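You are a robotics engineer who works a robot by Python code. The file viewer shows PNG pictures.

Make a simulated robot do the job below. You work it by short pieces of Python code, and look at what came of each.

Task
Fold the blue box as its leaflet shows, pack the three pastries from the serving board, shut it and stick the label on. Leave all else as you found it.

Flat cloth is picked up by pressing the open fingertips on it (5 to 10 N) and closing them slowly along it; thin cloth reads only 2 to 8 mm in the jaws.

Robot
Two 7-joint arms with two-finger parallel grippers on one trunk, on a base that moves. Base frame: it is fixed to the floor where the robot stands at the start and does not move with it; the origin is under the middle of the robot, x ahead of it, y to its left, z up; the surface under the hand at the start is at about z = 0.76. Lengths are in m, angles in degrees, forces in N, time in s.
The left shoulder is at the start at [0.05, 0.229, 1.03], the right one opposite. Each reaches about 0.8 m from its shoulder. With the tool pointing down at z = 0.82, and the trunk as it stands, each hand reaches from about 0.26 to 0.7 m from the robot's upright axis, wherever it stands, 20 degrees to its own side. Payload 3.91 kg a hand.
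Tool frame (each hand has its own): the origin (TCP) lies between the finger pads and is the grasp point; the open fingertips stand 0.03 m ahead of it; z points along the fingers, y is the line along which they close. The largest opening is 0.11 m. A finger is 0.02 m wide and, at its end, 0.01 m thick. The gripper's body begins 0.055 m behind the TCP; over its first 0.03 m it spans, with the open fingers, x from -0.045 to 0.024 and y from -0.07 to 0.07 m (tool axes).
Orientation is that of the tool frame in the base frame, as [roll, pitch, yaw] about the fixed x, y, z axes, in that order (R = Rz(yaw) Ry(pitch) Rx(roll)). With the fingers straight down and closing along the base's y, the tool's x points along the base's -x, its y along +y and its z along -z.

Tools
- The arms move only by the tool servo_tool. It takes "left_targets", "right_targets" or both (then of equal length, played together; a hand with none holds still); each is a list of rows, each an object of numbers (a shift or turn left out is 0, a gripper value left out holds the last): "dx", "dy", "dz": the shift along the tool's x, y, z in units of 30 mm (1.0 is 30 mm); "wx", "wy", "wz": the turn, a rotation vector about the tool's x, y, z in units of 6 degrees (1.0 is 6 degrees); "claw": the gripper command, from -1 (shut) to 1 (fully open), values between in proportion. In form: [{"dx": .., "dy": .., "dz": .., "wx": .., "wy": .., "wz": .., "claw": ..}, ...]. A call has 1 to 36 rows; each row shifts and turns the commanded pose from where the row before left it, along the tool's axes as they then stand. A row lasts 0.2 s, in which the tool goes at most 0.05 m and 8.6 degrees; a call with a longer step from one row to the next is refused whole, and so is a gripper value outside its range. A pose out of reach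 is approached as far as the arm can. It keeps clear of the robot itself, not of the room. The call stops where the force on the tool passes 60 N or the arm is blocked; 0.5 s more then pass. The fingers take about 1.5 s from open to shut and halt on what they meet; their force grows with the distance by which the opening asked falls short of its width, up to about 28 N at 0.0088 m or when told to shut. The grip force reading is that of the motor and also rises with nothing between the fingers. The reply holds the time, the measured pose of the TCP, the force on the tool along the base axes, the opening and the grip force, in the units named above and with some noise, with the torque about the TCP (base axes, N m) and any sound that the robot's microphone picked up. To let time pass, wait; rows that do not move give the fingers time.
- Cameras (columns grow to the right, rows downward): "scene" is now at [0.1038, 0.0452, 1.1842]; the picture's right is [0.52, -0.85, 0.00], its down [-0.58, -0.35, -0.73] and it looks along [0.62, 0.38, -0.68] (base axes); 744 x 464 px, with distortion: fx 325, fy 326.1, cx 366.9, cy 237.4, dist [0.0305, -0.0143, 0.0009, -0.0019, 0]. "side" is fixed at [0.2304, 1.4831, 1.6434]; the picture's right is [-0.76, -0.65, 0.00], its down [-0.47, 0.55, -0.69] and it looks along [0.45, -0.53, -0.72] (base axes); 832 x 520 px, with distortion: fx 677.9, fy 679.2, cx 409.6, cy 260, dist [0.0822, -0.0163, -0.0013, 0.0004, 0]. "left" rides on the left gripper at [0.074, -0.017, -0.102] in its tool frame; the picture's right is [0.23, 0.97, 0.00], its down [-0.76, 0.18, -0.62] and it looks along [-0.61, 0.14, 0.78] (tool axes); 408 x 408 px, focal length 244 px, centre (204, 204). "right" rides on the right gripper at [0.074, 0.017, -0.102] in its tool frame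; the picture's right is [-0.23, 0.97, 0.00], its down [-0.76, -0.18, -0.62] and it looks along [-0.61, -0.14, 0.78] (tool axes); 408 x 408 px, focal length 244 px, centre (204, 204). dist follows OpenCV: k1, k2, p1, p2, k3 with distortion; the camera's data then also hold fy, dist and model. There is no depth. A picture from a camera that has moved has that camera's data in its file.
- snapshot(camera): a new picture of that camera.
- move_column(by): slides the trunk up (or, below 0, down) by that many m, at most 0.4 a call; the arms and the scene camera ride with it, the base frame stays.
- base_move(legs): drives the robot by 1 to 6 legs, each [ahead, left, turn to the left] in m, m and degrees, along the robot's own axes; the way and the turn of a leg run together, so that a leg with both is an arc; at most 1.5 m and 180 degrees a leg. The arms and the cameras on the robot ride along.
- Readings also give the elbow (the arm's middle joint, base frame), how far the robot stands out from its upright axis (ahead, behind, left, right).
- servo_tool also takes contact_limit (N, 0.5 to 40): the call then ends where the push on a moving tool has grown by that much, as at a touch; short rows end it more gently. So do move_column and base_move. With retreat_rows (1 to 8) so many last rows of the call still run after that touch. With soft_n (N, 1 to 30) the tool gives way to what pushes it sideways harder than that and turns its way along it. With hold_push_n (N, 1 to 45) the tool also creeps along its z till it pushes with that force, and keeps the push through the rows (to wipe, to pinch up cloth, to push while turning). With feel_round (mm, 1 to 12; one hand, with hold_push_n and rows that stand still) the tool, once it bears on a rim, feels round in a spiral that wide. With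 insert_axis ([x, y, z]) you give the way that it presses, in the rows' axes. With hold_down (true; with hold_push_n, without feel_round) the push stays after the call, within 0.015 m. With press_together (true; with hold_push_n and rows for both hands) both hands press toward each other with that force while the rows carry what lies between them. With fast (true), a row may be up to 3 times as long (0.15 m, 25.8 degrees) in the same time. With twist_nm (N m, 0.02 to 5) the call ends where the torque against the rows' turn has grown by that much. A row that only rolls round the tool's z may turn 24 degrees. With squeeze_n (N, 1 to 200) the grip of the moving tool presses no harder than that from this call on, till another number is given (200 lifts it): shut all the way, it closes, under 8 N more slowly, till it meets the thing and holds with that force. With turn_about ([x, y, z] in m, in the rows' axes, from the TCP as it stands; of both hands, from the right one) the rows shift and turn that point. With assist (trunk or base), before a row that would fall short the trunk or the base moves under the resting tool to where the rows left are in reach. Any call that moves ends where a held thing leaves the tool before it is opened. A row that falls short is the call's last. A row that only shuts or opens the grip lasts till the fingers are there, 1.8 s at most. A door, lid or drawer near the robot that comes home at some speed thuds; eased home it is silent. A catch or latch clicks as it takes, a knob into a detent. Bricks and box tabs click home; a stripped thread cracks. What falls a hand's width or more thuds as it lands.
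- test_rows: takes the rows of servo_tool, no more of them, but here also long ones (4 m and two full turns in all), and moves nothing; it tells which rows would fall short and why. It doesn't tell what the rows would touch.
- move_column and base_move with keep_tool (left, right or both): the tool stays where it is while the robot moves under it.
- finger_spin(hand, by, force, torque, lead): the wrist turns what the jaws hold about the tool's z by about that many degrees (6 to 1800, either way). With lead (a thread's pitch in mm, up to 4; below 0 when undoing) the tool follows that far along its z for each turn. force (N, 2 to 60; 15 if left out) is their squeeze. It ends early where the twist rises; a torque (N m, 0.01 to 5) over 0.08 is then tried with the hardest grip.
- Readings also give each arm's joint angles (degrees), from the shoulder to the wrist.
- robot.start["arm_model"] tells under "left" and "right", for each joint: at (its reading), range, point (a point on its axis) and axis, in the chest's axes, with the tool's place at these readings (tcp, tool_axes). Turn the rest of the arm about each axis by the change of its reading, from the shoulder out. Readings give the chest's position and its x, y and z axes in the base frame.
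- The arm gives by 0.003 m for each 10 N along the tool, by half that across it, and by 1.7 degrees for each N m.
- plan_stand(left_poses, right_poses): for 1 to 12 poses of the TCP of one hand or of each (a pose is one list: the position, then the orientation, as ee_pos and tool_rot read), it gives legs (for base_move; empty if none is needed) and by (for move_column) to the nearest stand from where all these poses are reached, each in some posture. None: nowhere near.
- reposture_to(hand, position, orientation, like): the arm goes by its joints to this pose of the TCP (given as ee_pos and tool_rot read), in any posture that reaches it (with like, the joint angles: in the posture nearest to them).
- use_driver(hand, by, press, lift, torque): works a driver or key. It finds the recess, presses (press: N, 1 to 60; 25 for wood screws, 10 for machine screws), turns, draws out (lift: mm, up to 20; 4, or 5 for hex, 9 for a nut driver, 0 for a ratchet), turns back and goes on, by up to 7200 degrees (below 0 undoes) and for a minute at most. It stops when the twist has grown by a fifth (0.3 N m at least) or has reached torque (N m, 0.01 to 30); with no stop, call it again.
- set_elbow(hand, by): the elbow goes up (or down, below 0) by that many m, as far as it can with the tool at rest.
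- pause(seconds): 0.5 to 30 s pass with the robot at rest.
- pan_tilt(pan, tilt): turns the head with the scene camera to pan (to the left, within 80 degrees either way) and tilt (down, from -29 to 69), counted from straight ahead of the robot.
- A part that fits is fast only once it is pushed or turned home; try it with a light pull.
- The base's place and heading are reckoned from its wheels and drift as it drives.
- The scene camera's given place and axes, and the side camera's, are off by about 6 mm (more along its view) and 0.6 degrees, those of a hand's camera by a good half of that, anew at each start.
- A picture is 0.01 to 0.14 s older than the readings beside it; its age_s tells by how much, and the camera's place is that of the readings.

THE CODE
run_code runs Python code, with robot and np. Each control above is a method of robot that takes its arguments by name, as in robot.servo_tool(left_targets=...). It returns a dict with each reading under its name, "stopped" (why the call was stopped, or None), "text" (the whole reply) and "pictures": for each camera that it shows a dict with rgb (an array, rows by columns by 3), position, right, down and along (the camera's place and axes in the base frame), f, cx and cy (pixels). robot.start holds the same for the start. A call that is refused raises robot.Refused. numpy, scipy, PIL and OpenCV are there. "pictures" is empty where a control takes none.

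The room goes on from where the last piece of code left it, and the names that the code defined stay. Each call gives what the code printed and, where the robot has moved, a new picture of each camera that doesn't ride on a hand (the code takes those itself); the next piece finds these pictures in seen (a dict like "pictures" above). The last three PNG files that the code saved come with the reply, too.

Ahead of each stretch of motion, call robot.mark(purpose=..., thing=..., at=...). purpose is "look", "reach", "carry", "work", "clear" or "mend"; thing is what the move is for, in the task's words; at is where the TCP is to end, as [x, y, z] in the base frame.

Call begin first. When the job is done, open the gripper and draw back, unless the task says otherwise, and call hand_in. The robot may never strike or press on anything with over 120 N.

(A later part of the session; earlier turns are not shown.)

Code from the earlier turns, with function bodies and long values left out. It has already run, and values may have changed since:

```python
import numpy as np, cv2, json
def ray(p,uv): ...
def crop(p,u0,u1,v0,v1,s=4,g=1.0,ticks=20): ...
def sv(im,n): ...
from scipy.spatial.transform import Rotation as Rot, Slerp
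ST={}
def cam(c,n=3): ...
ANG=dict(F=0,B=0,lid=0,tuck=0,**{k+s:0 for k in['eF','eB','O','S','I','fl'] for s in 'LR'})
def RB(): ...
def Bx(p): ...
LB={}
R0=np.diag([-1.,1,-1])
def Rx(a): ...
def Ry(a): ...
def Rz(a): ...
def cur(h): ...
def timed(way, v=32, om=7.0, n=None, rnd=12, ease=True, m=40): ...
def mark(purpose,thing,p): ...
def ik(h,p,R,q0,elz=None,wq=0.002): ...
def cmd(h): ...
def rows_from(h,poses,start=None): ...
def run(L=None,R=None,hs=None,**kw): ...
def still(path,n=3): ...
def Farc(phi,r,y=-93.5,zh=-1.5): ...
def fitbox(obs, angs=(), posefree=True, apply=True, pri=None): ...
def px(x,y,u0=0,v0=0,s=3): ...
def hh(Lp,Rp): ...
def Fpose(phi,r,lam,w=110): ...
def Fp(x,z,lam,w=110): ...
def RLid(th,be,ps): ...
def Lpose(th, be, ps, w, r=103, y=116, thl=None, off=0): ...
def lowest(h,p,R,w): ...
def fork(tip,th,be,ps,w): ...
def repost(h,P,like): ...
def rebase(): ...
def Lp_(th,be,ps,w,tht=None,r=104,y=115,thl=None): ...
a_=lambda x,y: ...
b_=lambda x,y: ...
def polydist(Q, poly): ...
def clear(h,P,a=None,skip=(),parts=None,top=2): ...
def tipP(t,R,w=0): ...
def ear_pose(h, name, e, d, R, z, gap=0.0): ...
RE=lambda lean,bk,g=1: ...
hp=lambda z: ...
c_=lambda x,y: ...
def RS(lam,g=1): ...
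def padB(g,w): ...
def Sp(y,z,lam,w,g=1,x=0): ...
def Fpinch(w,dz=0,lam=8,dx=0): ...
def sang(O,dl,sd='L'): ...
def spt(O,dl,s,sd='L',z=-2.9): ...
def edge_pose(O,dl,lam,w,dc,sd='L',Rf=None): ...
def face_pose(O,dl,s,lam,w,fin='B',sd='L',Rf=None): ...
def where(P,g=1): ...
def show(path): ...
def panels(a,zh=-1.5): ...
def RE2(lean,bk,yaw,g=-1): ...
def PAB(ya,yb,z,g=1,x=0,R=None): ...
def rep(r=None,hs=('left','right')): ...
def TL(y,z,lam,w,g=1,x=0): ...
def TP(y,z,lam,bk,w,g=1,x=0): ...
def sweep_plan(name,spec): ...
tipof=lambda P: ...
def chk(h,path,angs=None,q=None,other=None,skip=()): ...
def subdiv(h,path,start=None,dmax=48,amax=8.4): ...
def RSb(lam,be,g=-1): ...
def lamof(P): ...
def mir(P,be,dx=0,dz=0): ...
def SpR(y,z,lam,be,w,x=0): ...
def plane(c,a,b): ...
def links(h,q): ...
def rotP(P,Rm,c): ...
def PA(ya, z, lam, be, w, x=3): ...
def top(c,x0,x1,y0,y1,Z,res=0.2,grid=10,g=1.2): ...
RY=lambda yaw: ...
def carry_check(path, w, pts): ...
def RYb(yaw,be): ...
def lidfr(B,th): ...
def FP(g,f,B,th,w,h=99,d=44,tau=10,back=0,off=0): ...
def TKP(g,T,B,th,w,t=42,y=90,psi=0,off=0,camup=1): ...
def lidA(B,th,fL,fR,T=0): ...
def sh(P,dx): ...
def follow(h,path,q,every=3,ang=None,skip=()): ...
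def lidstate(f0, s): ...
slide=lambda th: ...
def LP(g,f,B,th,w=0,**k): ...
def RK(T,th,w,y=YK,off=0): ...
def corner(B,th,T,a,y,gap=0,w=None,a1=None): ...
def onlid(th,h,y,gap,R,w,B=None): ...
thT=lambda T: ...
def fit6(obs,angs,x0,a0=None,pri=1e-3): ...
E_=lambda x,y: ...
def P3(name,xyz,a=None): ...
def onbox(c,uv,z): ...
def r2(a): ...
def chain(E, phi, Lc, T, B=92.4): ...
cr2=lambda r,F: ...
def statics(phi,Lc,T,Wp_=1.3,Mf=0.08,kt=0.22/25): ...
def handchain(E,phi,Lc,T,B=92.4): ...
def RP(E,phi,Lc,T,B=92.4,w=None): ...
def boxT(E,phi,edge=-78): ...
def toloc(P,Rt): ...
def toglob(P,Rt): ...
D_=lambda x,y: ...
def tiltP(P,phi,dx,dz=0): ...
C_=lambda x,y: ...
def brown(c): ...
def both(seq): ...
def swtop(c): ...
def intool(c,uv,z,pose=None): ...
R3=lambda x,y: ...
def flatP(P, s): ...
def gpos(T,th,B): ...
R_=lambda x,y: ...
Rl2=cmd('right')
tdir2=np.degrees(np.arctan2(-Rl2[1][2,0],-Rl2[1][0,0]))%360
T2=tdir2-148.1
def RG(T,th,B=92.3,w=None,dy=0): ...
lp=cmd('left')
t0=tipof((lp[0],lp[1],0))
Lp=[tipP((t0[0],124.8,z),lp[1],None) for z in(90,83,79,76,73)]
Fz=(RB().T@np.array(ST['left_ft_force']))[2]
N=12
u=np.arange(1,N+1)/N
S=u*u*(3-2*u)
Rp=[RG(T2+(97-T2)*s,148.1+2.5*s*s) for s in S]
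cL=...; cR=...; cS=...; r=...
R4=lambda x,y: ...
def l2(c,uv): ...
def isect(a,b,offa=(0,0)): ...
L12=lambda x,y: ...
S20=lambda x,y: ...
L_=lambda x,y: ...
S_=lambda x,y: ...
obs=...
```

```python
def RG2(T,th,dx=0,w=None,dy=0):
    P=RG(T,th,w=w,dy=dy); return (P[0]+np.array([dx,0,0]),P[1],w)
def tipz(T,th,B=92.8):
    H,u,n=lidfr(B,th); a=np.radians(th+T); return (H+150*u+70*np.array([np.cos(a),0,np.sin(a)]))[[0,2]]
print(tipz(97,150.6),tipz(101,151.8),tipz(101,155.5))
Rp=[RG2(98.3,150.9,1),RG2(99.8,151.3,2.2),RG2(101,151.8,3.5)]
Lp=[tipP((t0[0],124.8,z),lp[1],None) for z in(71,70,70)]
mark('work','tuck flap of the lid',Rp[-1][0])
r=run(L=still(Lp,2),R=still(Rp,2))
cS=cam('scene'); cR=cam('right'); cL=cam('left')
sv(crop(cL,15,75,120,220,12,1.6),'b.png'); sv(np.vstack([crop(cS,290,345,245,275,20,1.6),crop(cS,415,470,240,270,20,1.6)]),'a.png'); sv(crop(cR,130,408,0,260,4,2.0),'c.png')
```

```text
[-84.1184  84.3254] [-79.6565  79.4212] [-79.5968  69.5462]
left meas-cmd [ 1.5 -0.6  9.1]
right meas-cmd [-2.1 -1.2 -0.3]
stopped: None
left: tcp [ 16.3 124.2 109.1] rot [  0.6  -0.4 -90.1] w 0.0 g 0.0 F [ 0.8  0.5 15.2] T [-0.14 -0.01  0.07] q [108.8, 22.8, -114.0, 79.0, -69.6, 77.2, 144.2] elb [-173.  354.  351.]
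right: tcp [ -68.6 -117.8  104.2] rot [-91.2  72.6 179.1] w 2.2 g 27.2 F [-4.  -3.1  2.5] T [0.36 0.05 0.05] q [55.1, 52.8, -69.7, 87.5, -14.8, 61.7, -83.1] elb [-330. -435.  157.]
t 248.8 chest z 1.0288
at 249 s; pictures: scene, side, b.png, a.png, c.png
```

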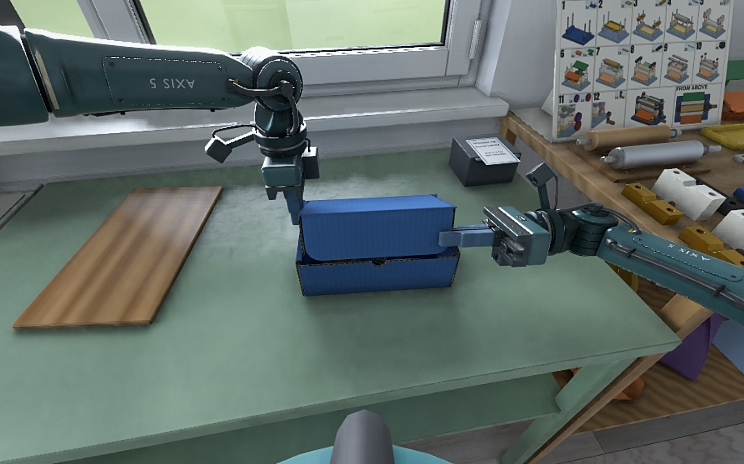

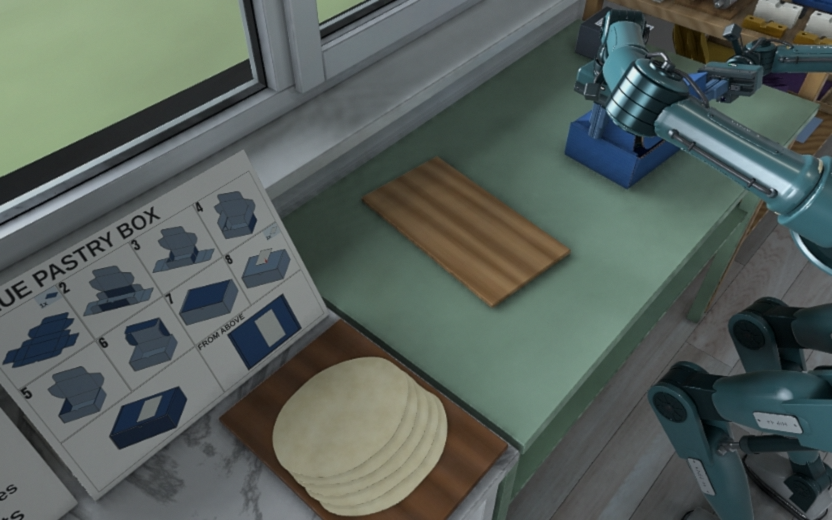

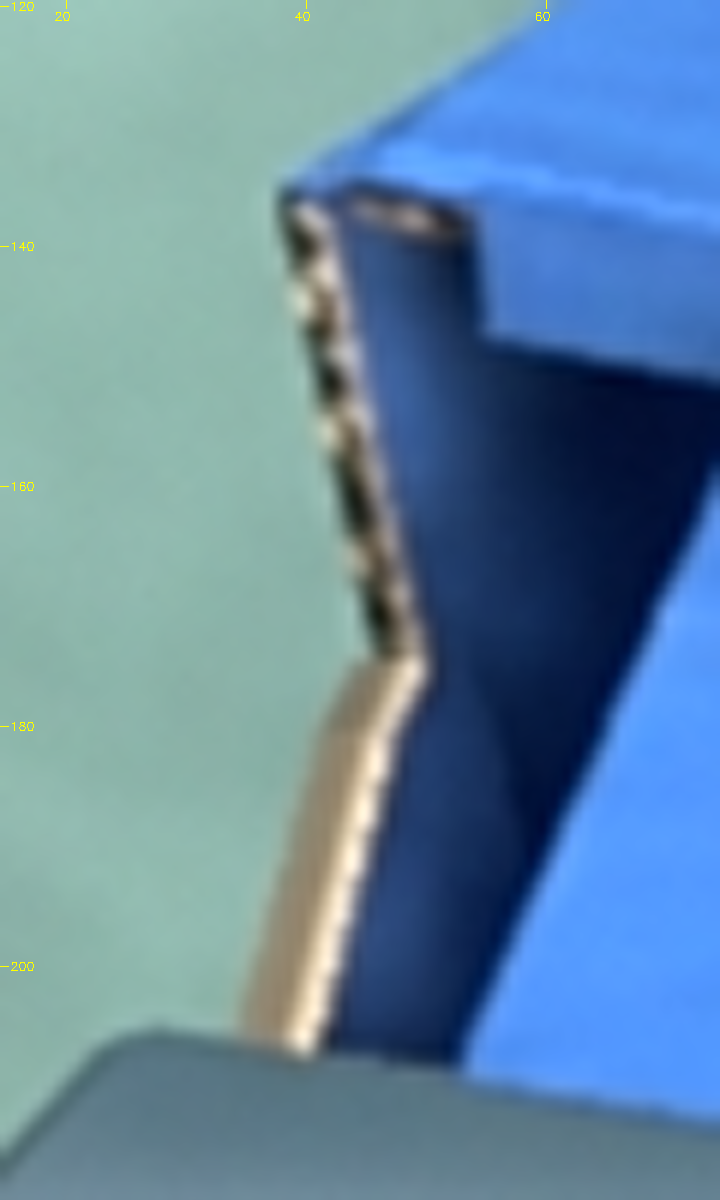

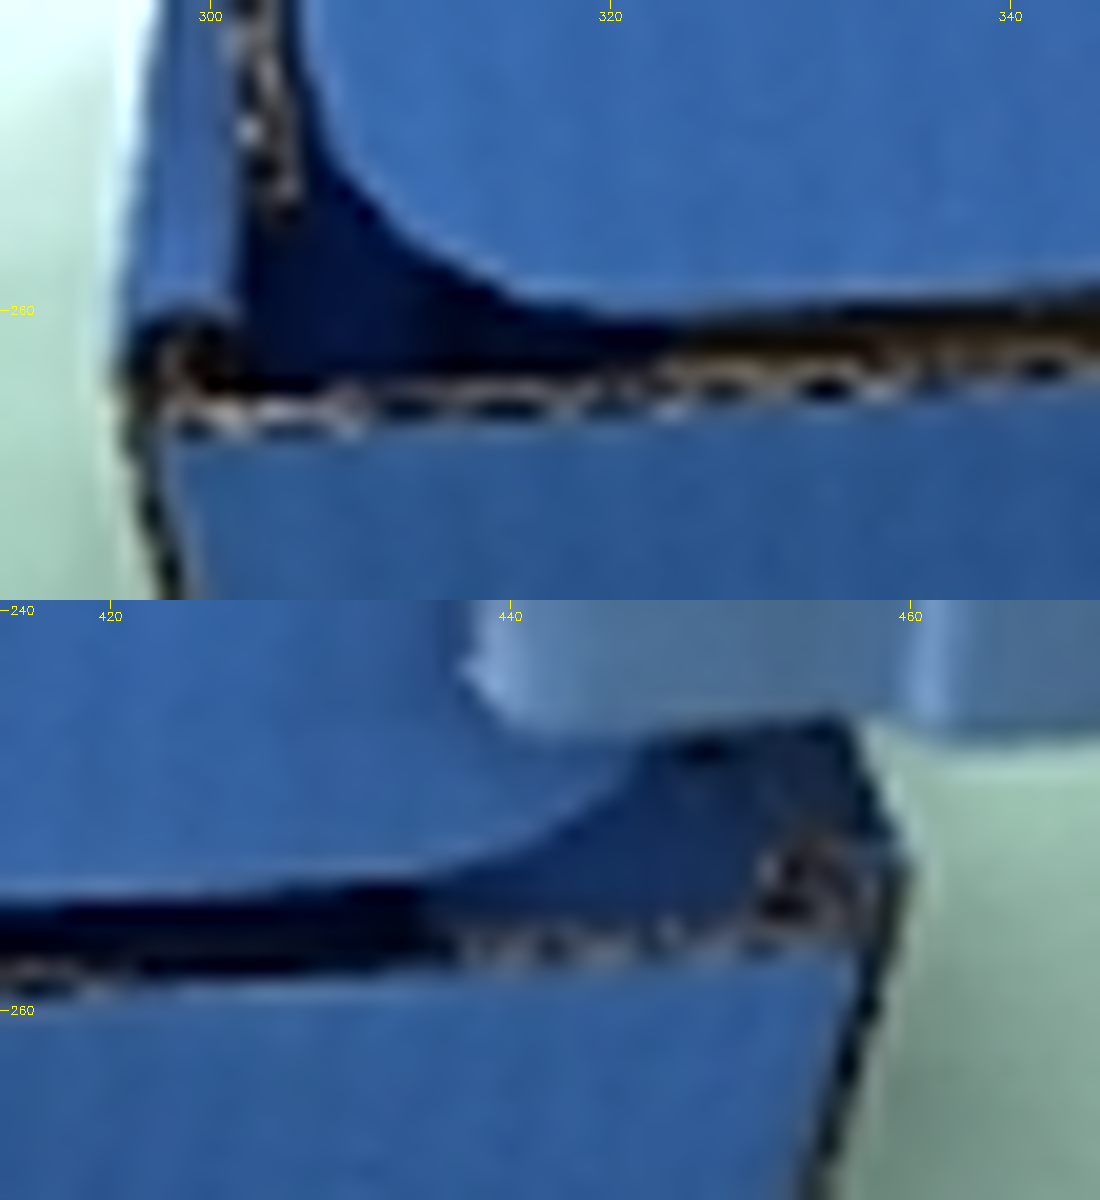

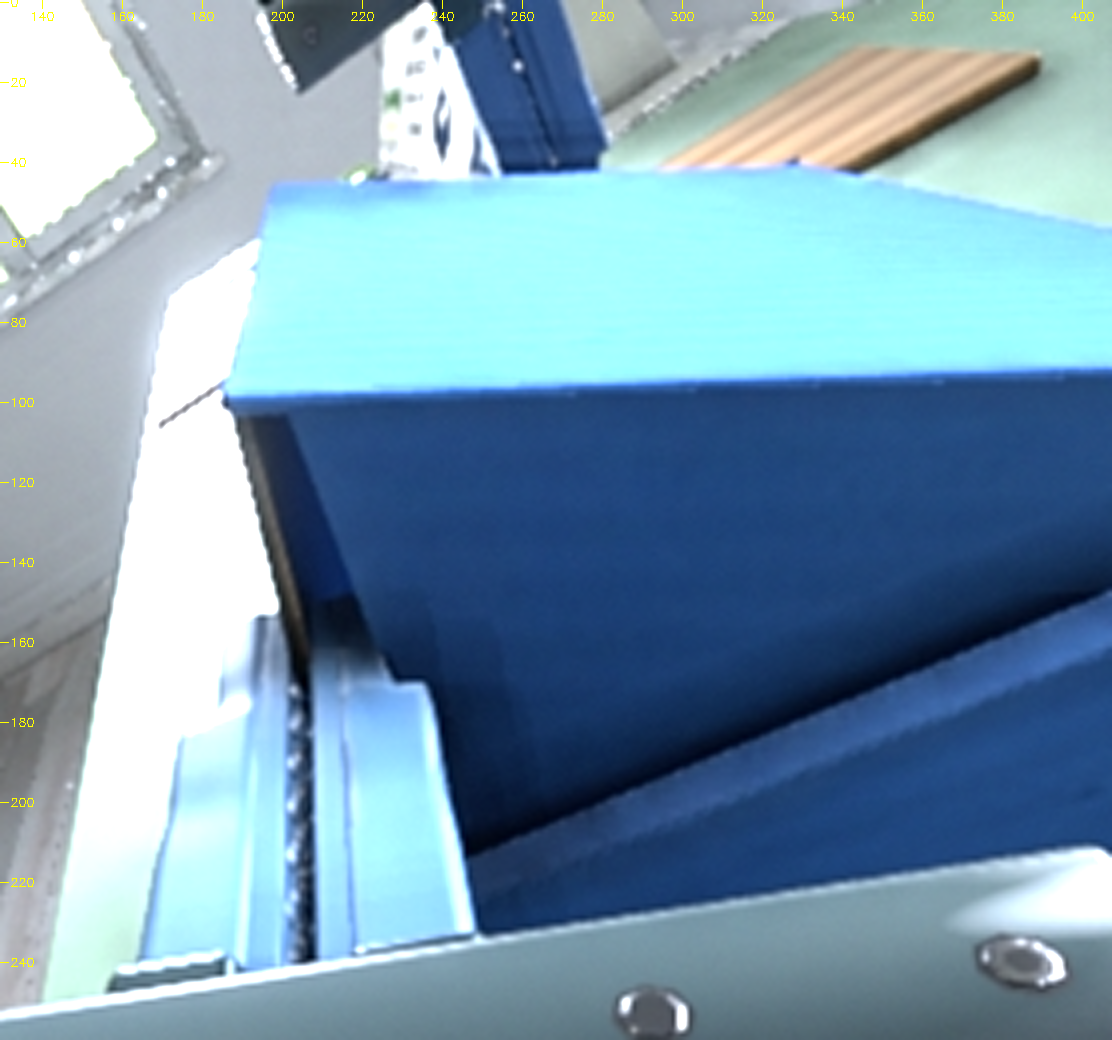

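```python
print('wall inner',isect(l2(cL,L12(420,640)),l2(cS,S20(700,366))),isect(l2(cL,L12(333,215)),l2(cS,S20(250,392))))
for uv in((520,820),(490,720)):
    print('tuck outer tip',isect(l2(cL,L12(*uv)),l2(cS,S20(700,312)),(-2.7,0.9)))
ANG.update(F=86.3,B=92.3,lid=59.5,tuck=101)
for T,th,dx in((101,151.8,3.5),(101,155,3.5),(101,155.7,3.5),(98.5,155.7,0.5)):
    P=RG2(T,th,dx); Pm=(P[0]+np.array([-1.5,-1,-0.5]),P[1],2.2)
    print(T,th,np.round(P[0],1),tipz(T,th),clear('right',Pm,lidA(92.3,th,88,90,T),skip=('tuck','flR'),top=4),lowest('right',*Pm))
```

```text
wall inner [-80.   74.9] [-80.1  74.8]
tuck outer tip [-77.9  78.2]
tuck outer tip [-78.2  78.6]
101 151.8 [ -66.5 -116.6  104.5] [-79.6565  79.4212] [(13.3, 'SR', 'fp'), (14.7, 'IR', 'fp'), (14.8, 'OR', 'fp'), (17.4, 'eFR', 'fp')] {'fp': 90, 'fm': 95, 'body': 47, 'wrist': 55, 'cam': 154}
101 155 [ -67.7 -116.6   96.3] [-79.6421  70.8801] [(5.7, 'SR', 'fp'), (7.1, 'IR', 'fp'), (7.2, 'OR', 'fp'), (9.4, 'SR', 'fm')] {'fp': 83, 'fm': 86, 'body': 41, 'wrist': 47, 'cam': 148}
101 155.7 [ -67.9 -116.6   94.5] [-79.5754  69.0127] [(4.1, 'SR', 'fp'), (5.5, 'IR', 'fp'), (5.6, 'OR', 'fp'), (7.6, 'SR', 'fm')] {'fp': 81, 'fm': 84, 'body': 40, 'wrist': 45, 'cam': 147}
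98.5 155.7 [ -72.9 -116.6   95.1] [-82.5315  69.78  ] [(4.1, 'SR', 'fp'), (5.5, 'IR', 'fp'), (5.6, 'OR', 'fp'), (8.1, 'eFR', 'fp')] {'fp': 81, 'fm': 85, 'body': 39, 'wrist': 46, 'cam': 146}
at 249 s; pictures: none, as the robot has not moved
```

```python
Rp=[RG2(101,152.6,3.5),RG2(101,153.8,3.5),RG2(101,155.0,3.5),RG2(100.6,155.7,3.2),RG2(99.5,155.8,2),RG2(98.5,155.8,1)]
mark('work','tuck flap of the lid',Rp[-1][0])
r=run(R=still(Rp,2),hs=('left','right'))
cS=cam('scene'); cR=cam('right'); cL=cam('left')
sv(crop(cL,15,75,120,220,12,1.6),'b.png'); sv(crop(cS,260,500,170,320,6,1.4),'a.png'); sv(crop(cR,130,408,0,260,4,2.0),'c.png')
```

```text
right meas-cmd [ 1.2 -1.7 -1.4]
stopped: None
left: tcp [ 16.4 124.3 109. ] rot [  0.6  -0.6 -90.2] w 0.0 g 0.1 F [-0.1  0.7 15.5] T [-0.13  0.   -0.05] q [108.8, 22.8, -114.0, 79.1, -69.6, 77.2, 144.1] elb [-173.  354.  351.]
right: tcp [ -71.3 -118.3   93.4] rot [-91.4  74.5 178.7] w 2.2 g 27.8 F [ 2.   1.  -1.3] T [0.01 0.01 0.05] q [53.4, 52.9, -69.1, 87.7, -15.2, 61.6, -85.9] elb [-338. -438.  151.]
t 250.5 chest z 1.0287
at 251 s; pictures: scene, side, b.png, a.png, c.png
```

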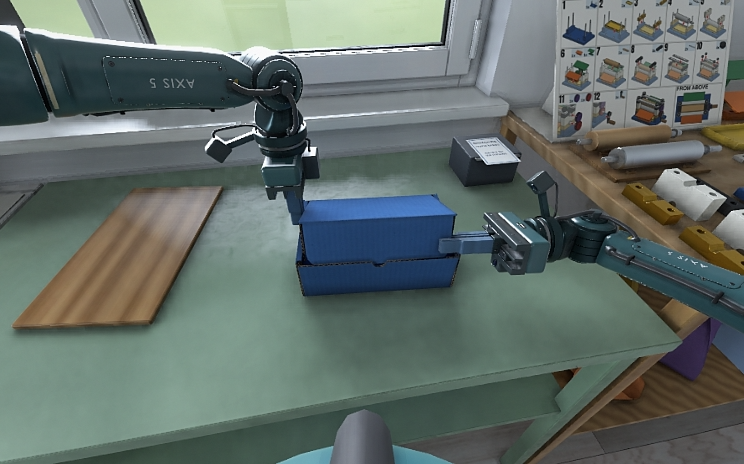

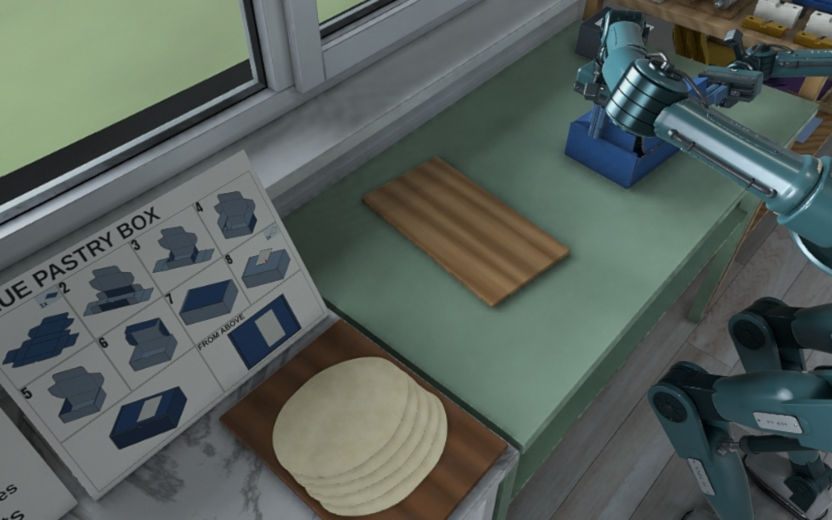

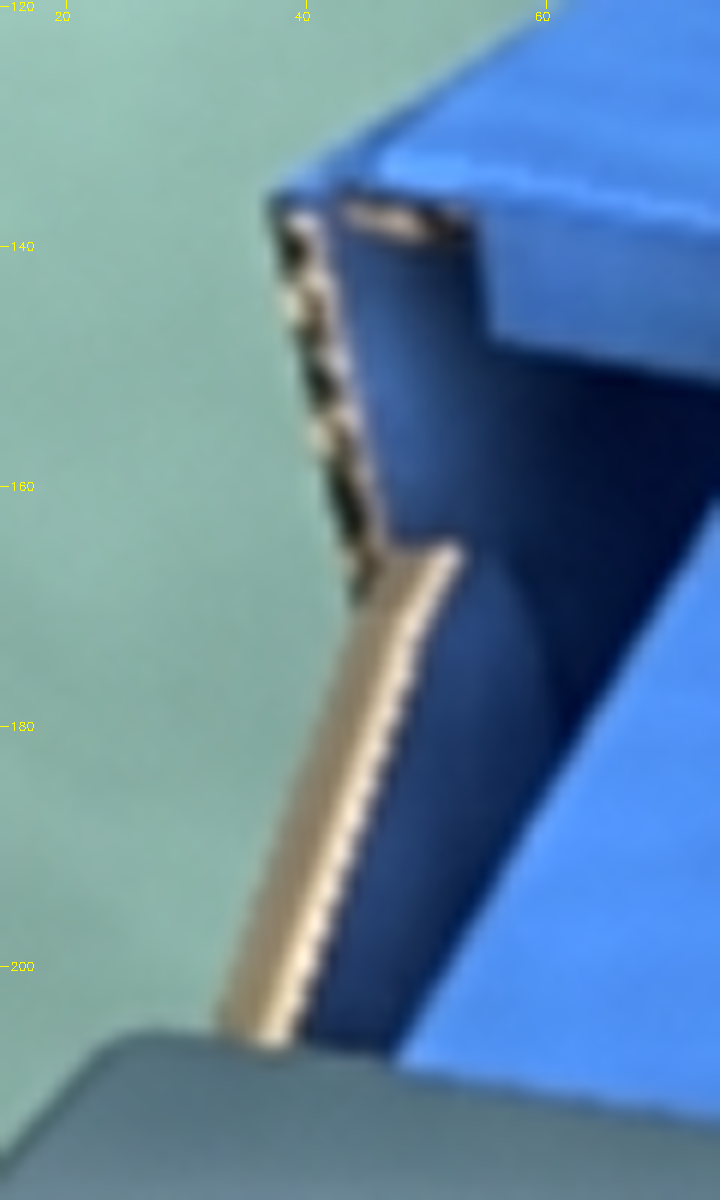

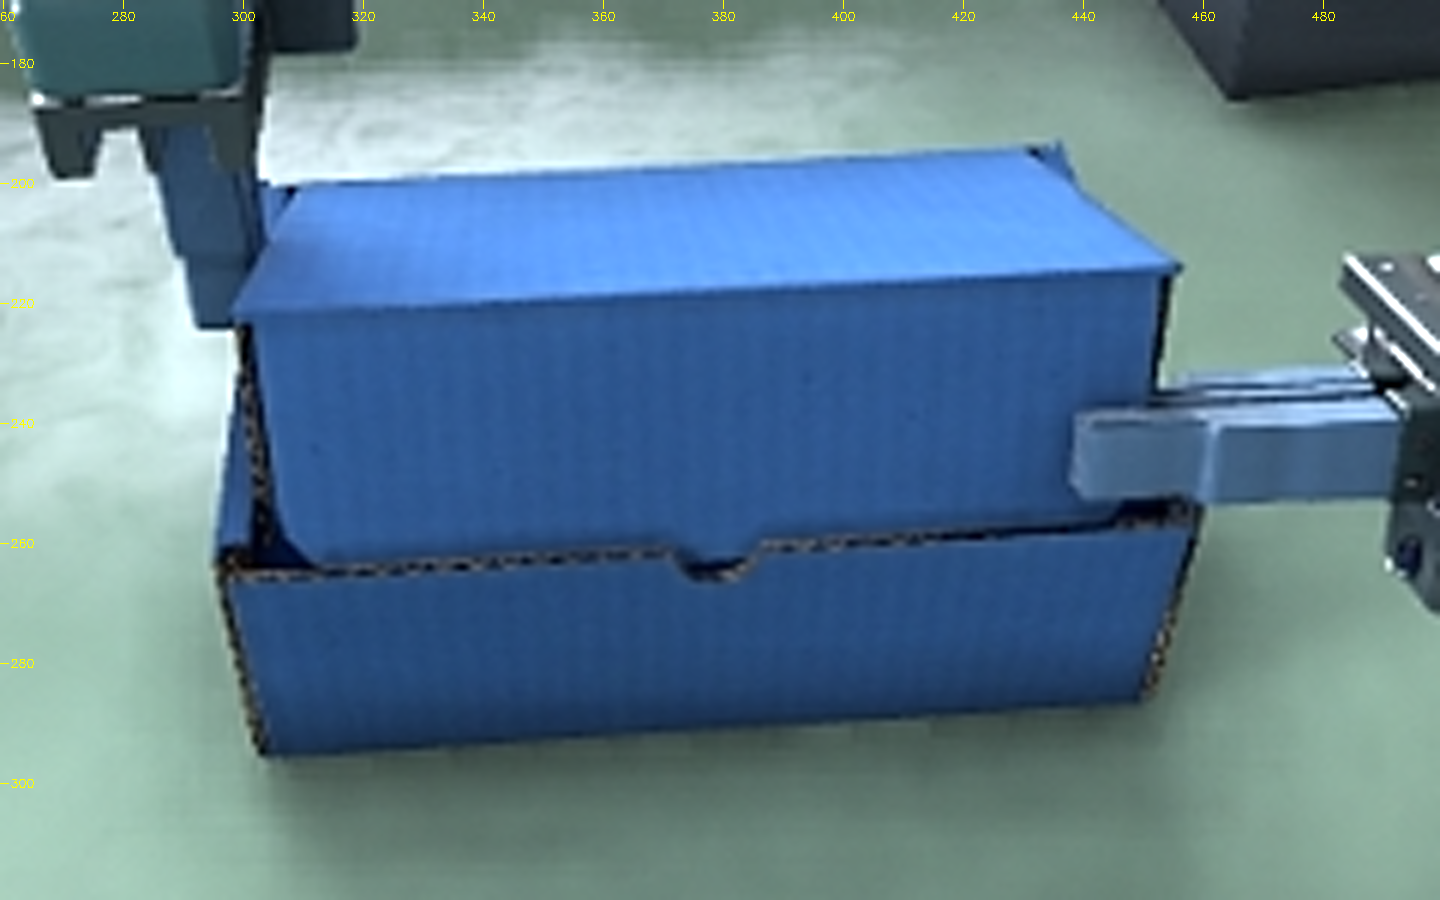

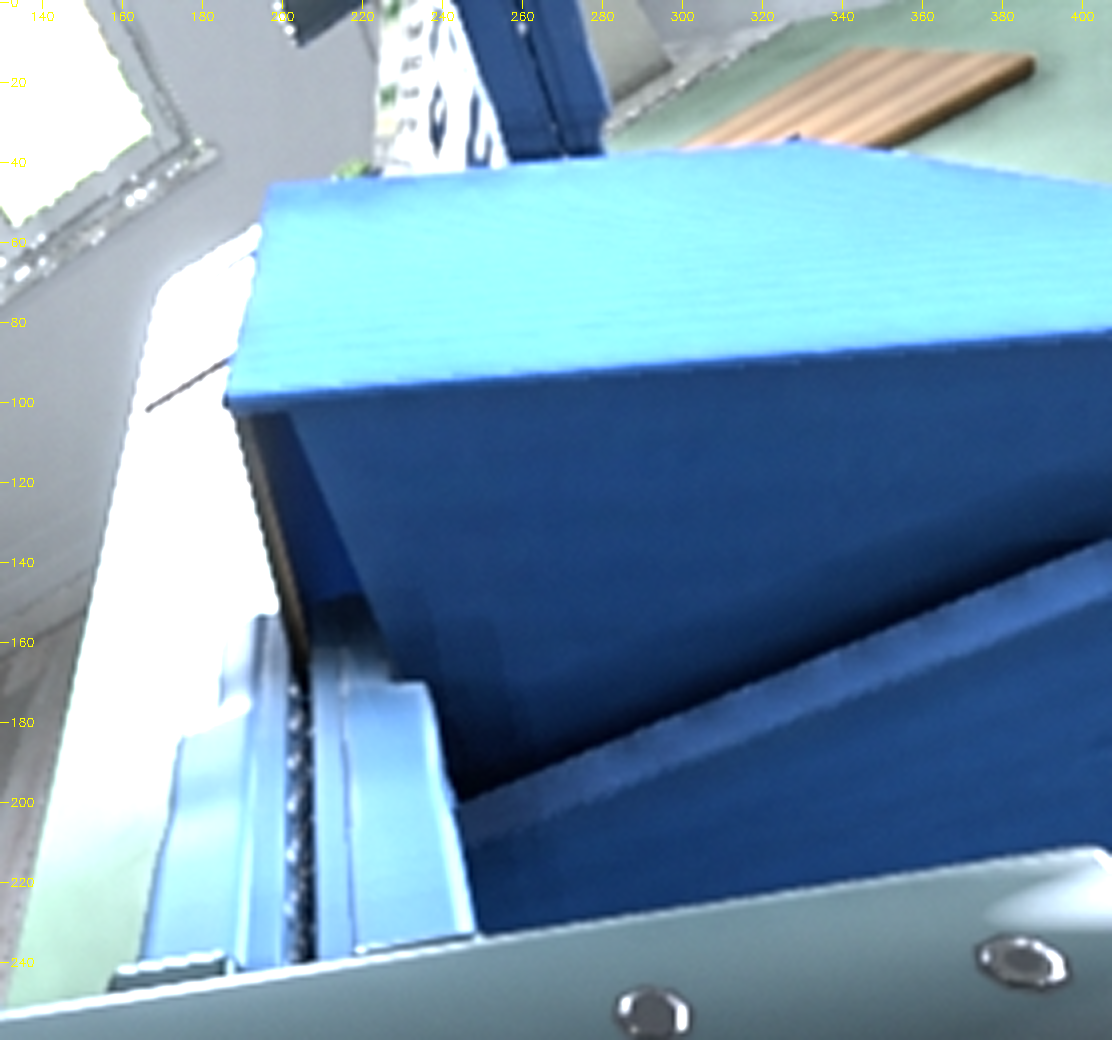

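```python
ANG.update(F=86,B=92,lid=63.4,tuck=99)
RH2=Rz(258)@R0
lp=cmd('left')
way=[(lp[0],lp[1],0),tipP((15,127,92),lp[1],0),tipP((12,122,128),lp[1],0),tipP((-15,60,142),Rz(262)@R0,0),tipP((-34,10,142),RH2,0),tipP((-35,8,131),RH2,0)]
Lp=timed(way,v=24,om=6,rnd=12)
Lp=[(p,R,None) for p,R,w in Lp]
q=chk('left',Lp,other=(cur('right')[0],cur('right')[1],2))
```

```text
0 [ 15. 126.  80.] None [(3.0, 'SL', 'fm'), (3.0, 'SL', 'fp')] low 80 185.8 [ 109.   23. -114.   79.  -69.   78.  144.] 0.0 [-173.  354.  355.]
1 [ 14. 126.  99.] None [(4.2, 'flL', 'fm'), (4.3, 'flL', 'fp')] low 99 193.8 [ 111.   23. -113.   78.  -68.   80.  144.] 0.0 [-176.  354.  363.]
2 [ 12. 122. 120.] None [(9.8, 'lid', 'fm'), (10.9, 'flL', 'fm')] low 120 201.6 [ 113.   22. -112.   78.  -67.   82.  144.] 0.0 [-179.  352.  373.]
3 [  6. 108. 131.] None [(16.5, 'lid', 'fm'), (18.0, 'flL', 'fm')] low 131 196.4 [ 114.   21. -111.   78.  -66.   83.  144.] 0.0 [-179.  344.  378.]
4 [ -3.  88. 136.] None [(16.8, 'lid', 'fm'), (20.9, 'lid', 'fp')] low 136 176.8 [ 114.   18. -110.   78.  -65.   84.  144.] 0.0 [-177.  332.  381.]
5 [-11.  68. 140.] None [(17.0, 'lid', 'fm'), (21.2, 'lid', 'fp')] low 140 157.1 [ 114.   16. -109.   78.  -65.   84.  143.] 0.0 [-176.  319.  384.]
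6 [-20.  48. 142.] None [(15.2, 'lid', 'fm'), (19.3, 'lid', 'fp')] low 142 136.9 [ 114.   13. -108.   77.  -64.   84.  143.] 0.0 [-174.  304.  385.]
7 [-28.  27. 142.] None [(11.8, 'lid', 'fm'), (15.9, 'lid', 'fp')] low 142 116.4 [ 114.   10. -108.   76.  -64.   84.  144.] 0.0 [-173.  289.  385.]
8 [-33.  12. 139.] None [(6.2, 'lid', 'fm'), (10.3, 'lid', 'fp')] low 139 100.4 [ 113.    8. -107.   76.  -64.   84.  144.] 0.0 [-172.  277.  384.]
9 [-35.   8. 131.] None [(0.0, 'lid', 'fm'), (2.7, 'lid', 'fp')] low 131 94.2 [ 113.    8. -108.   76.  -64.   83.  144.] 0.0 [-170.  275.  381.]
at 251 s; pictures: none, as the robot has not moved
```

```python
mark('reach','lid of the blue box',Lp[-1][0])
r=run(L=still(Lp,2),hs=('left','right'))
cS=cam('scene'); cR=cam('right'); cL=cam('left')
sv(crop(cS,260,500,130,320,5,1.4),'a.png'); sv(np.hstack([crop(cL,0,408,0,260,2,1.5),crop(cR,0,408,0,260,2,1.8)]),'c.png')
```

```text
left meas-cmd [ 1.1 -1.3  0.2]
stopped: None
left: tcp [-33.9   6.7 161.2] rot [   0.3    0.1 -102.1] w 0.0 g 1.0 F [0.4 0.8 2.7] T [ 0.03  0.07 -0.05] q [112.6, 8.1, -107.0, 76.0, -65.2, 83.0, 144.8] elb [-168.  274.  381.]
right: tcp [ -71.3 -118.4   93.3] rot [-91.5  74.5 178.7] w 2.2 g 27.5 F [ 0.5 -0.1  1.6] T [ 0.04 -0.01  0.07] q [53.3, 52.9, -69.1, 87.8, -15.2, 61.7, -86.0] elb [-338. -438.  151.]
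t 253.0 chest z 1.0283
at 253 s; pictures: scene, side, a.png, c.png
```

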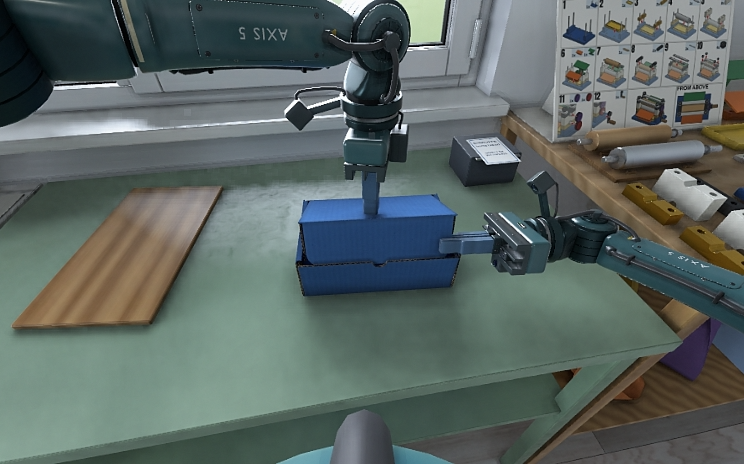

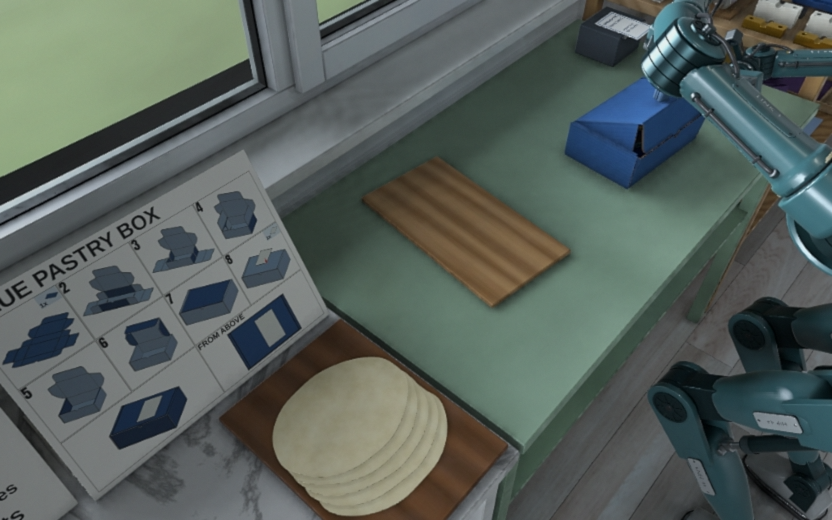

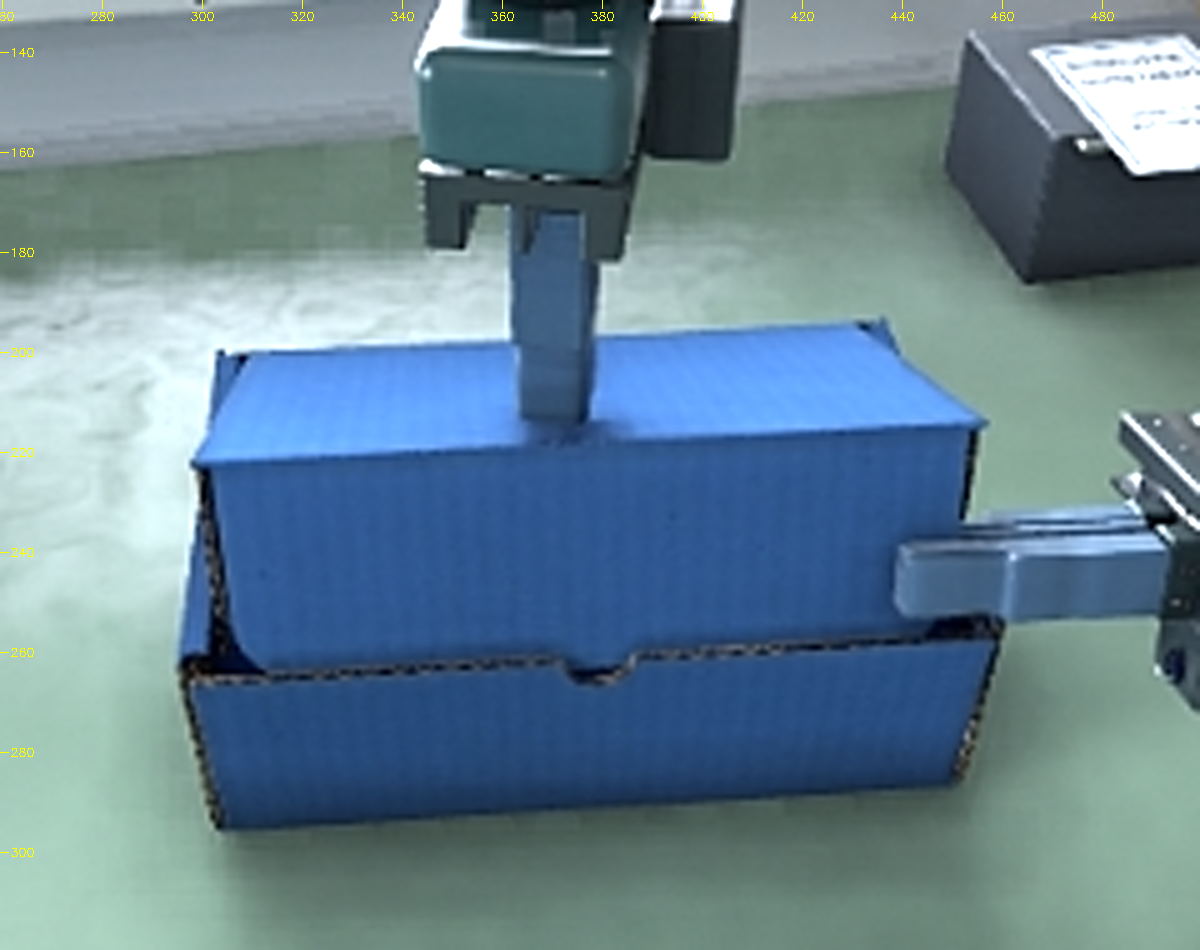

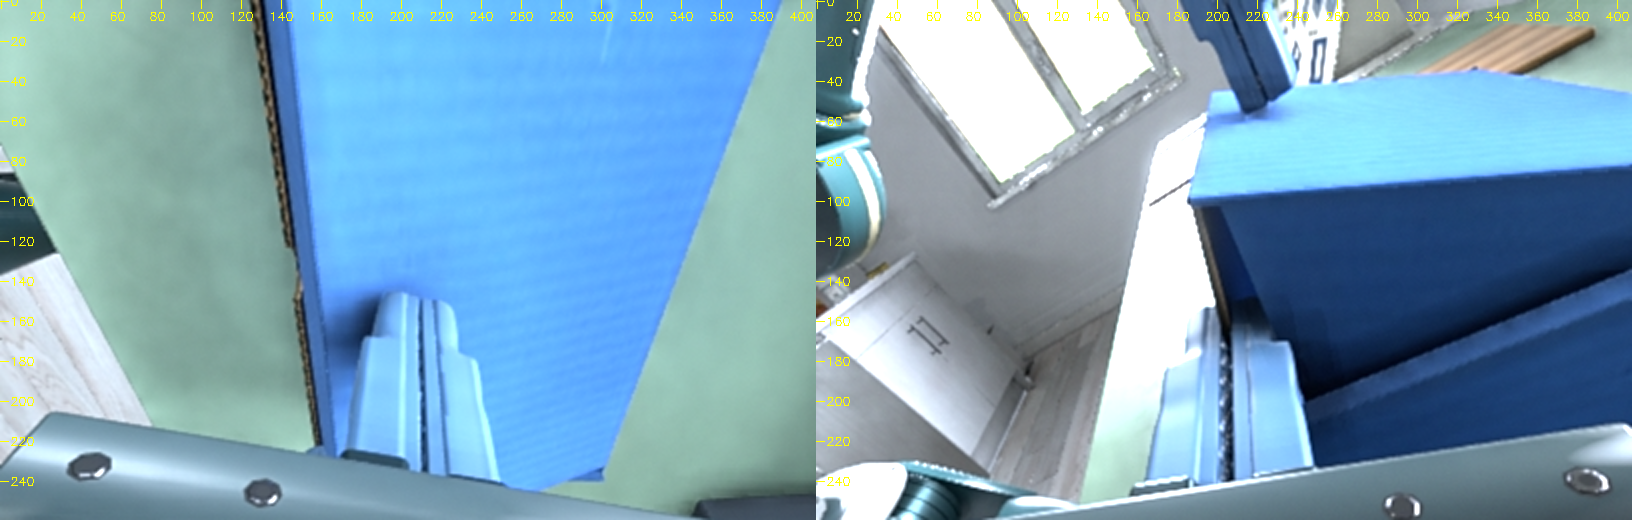

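```python
print({k:np.round(Bx(np.r_[v[:2],0.836]),1) if hasattr(v,'__len__') else v for k,v in LB.items()})
sv(crop(cS,440,530,120,200,12,1.0),'a.png'); cD=cam('side'); sv(crop(cD,570,660,0,75,12,1.3),'b.png')
def RLab(yaw,pitch): return Rz(yaw)@Ry(pitch)@np.c_[[0,1,0],[0,0,1],[1,0,0]]
qR=ST['right_joint angles']; rp=cmd('right')
out=(rp[0]+np.array([-0.7,-42,0.5]),rp[1],5.5)
Ppre=tipP((135,-290,74),RLab(5.4,0),30)
way=[out,(out[0]+np.array([-3,-25,4]),out[1],12),tipP((40,-260,85),Slerp([0,1],Rot.from_matrix([out[1],Ppre[1]]))(0.7).as_matrix(),30),Ppre]
Rp=timed(way,v=32,om=8,rnd=20); print(len(Rp))
q=chk('right',Rp,dict(ANG),q=qR)
for P in (tipP((198,-284,73),RLab(5.4,0),2),tipP((150,-284,120),RLab(5.4,0),2),tipP((-40,-18,120),RLab(0,8),2),tipP((-40,-18,90),RLab(0,8),2)):
    q,e,el=ik('right',P[0],P[1],q); print(q,e,el)
```

```text
{'nl': array([ 179.4, -248.7,   73.6]), 'nr': array([ 186.6, -324.9,   73.6]), 'fl': array([ 293.8, -237.8,   73.6]), 'dtn': array([ 210.2, -224.2,   73.6]), 'dtf': array([ 315.7, -215.8,   73.6]), 'dbn': array([ 211.4, -226.3,   73.6]), 'dbr': array([ 221.9, -342. ,   73.6])}
19
0 [ -75. -142.   98.] 9 [(20.8, 'OR', 'fp'), (21.6, 'SR', 'fp')] low 42  [ 53.  58. -68.  84. -13.  70. -87.] 0.0 [-355. -448.  163.]
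1 [ -71. -157.   98.] 13 [(35.7, 'OR', 'fp'), (36.7, 'SR', 'fp')] low 47  [ 54.  60. -68.  84. -14.  69. -88.] 0.0 [-361. -454.  169.]
2 [ -62. -165.   95.] 14 [(44.5, 'SR', 'fm'), (46.0, 'SR', 'fp')] low 55  [ 54.  62. -67.  86. -18.  65. -90.] 0.0 [-368. -459.  177.]
3 [ -52. -173.   93.] 16 [(50.8, 'SR', 'fm'), (55.1, 'SR', 'fp')] low 63  [ 55.  64. -67.  88. -21.  60. -92.] 0.0 [-374. -464.  183.]
4 [ -42. -182.   91.] 17 [(57.5, 'SR', 'fm'), (64.1, 'SR', 'fp')] low 66  [ 55.  65. -66.  90. -24.  56. -94.] 0.0 [-381. -469.  190.]
5 [ -32. -191.   89.] 19 [(63.2, 'SR', 'fm'), (72.4, 'SR', 'fp')] low 65  [ 56.  67. -66.  93. -28.  50. -96.] 0.0 [-388. -473.  195.]
6 [ -22. -200.   87.] 20 [(69.2, 'SR', 'fm'), (80.6, 'SR', 'fp')] low 64  [ 56.  69. -66.  95. -32.  44. -98.] 0.0 [-394. -476.  200.]
7 [ -12. -209.   86.] 22 [(76.0, 'SR', 'fm'), (89.2, 'SR', 'fp')] low 63  [ 56.  70. -67.  97. -36.  39. -99.] 0.0 [-400. -479.  204.]
8 [  -2. -218.   85.] 23 [(83.6, 'SR', 'fm'), (98.0, 'SR', 'fp')] low 61  [  57.   71.  -68.   99.  -40.   32. -100.] 0.0 [-405. -481.  208.]
9 [   8. -228.   85.] 25 [(91.8, 'SR', 'fm'), (107.1, 'SR', 'fp')] low 60  [  57.   72.  -69.  101.  -46.   26. -100.] 0.0 [-409. -483.  212.]
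10 [  18. -238.   84.] 27 [(100.7, 'SR', 'fm'), (115.9, 'lid', 'fm')] low 58  [ 59.  73. -72. 103. -52.  19. -98.] 0.0 [-411. -484.  215.]
11 [  28. -247.   84.] 28 [(110.1, 'SR', 'fm'), (124.5, 'lid', 'fm')] low 57  [ 63.  74. -77. 105. -63.  12. -92.] 0.0 [-410. -485.  221.]
12 [  38. -257.   85.] 30 [(119.6, 'SR', 'fm'), (133.4, 'lid', 'fm')] low 54  [ 58.  73. -73. 106. -97.   8. -65.] 0.0 [-411. -484.  213.]
13 [  54. -264.   83.] 30 [(127.7, 'SR', 'fm'), (130.6, 'lid', 'cam')] low 48  [  39.   68.  -51.  105. -126.   12.  -48.] 0.0 [-412. -473.  171.]
14 [  73. -271.   80.] 30 [(116.9, 'lid', 'cam'), (121.6, 'tuck', 'cam')] low 40  [  31.   60.  -39.  102. -141.   16.  -45.] 0.0 [-407. -456.  133.]
15 [  92. -277.   78.] 30 [(106.4, 'lid', 'cam'), (111.4, 'tuck', 'cam')] low 33  [  27.   53.  -32.  100. -153.   17.  -46.] 0.0 [-400. -433.   98.]
16 [ 111. -282.   76.] 30 [(94.7, 'SR', 'cam'), (100.3, 'lid', 'cam')] low 26  [  25.   45.  -27.   96. -164.   16.  -49.] 0.0 [-391. -406.   68.]
17 [ 127. -287.   75.] 30 [(84.8, 'SR', 'cam'), (97.4, 'lid', 'cam')] low 21  [  23.   36.  -19.   91. -164.   15.  -64.] 0.0 [-384. -369.   37.]
18 [ 135. -290.   74.] 30 [(81.3, 'SR', 'cam'), (96.6, 'lid', 'cam')] low 18  [  22.   31.  -16.   89. -164.   13.  -71.] 0.0 [-378. -349.   25.]
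[  35.7   27.4  -24.2   71.5 -162.1    7.9  -72.3] 0.0 [-319. -334.   50.]
[  28.5   31.9  -18.    90.3 -163.1   19.5  -69.7] 0.0 [-355. -355.   41.]
[ -15.4  -23.   -16.1  127.2 -164.    27.7 -129.3] 57.3 [-536.  -58.  -12.]
[ -17.7  -23.   -16.1  123.9 -164.    22.7 -130.4] 49.9 [-547.  -57.  -10.]
at 253 s; pictures: a.png, b.png
```

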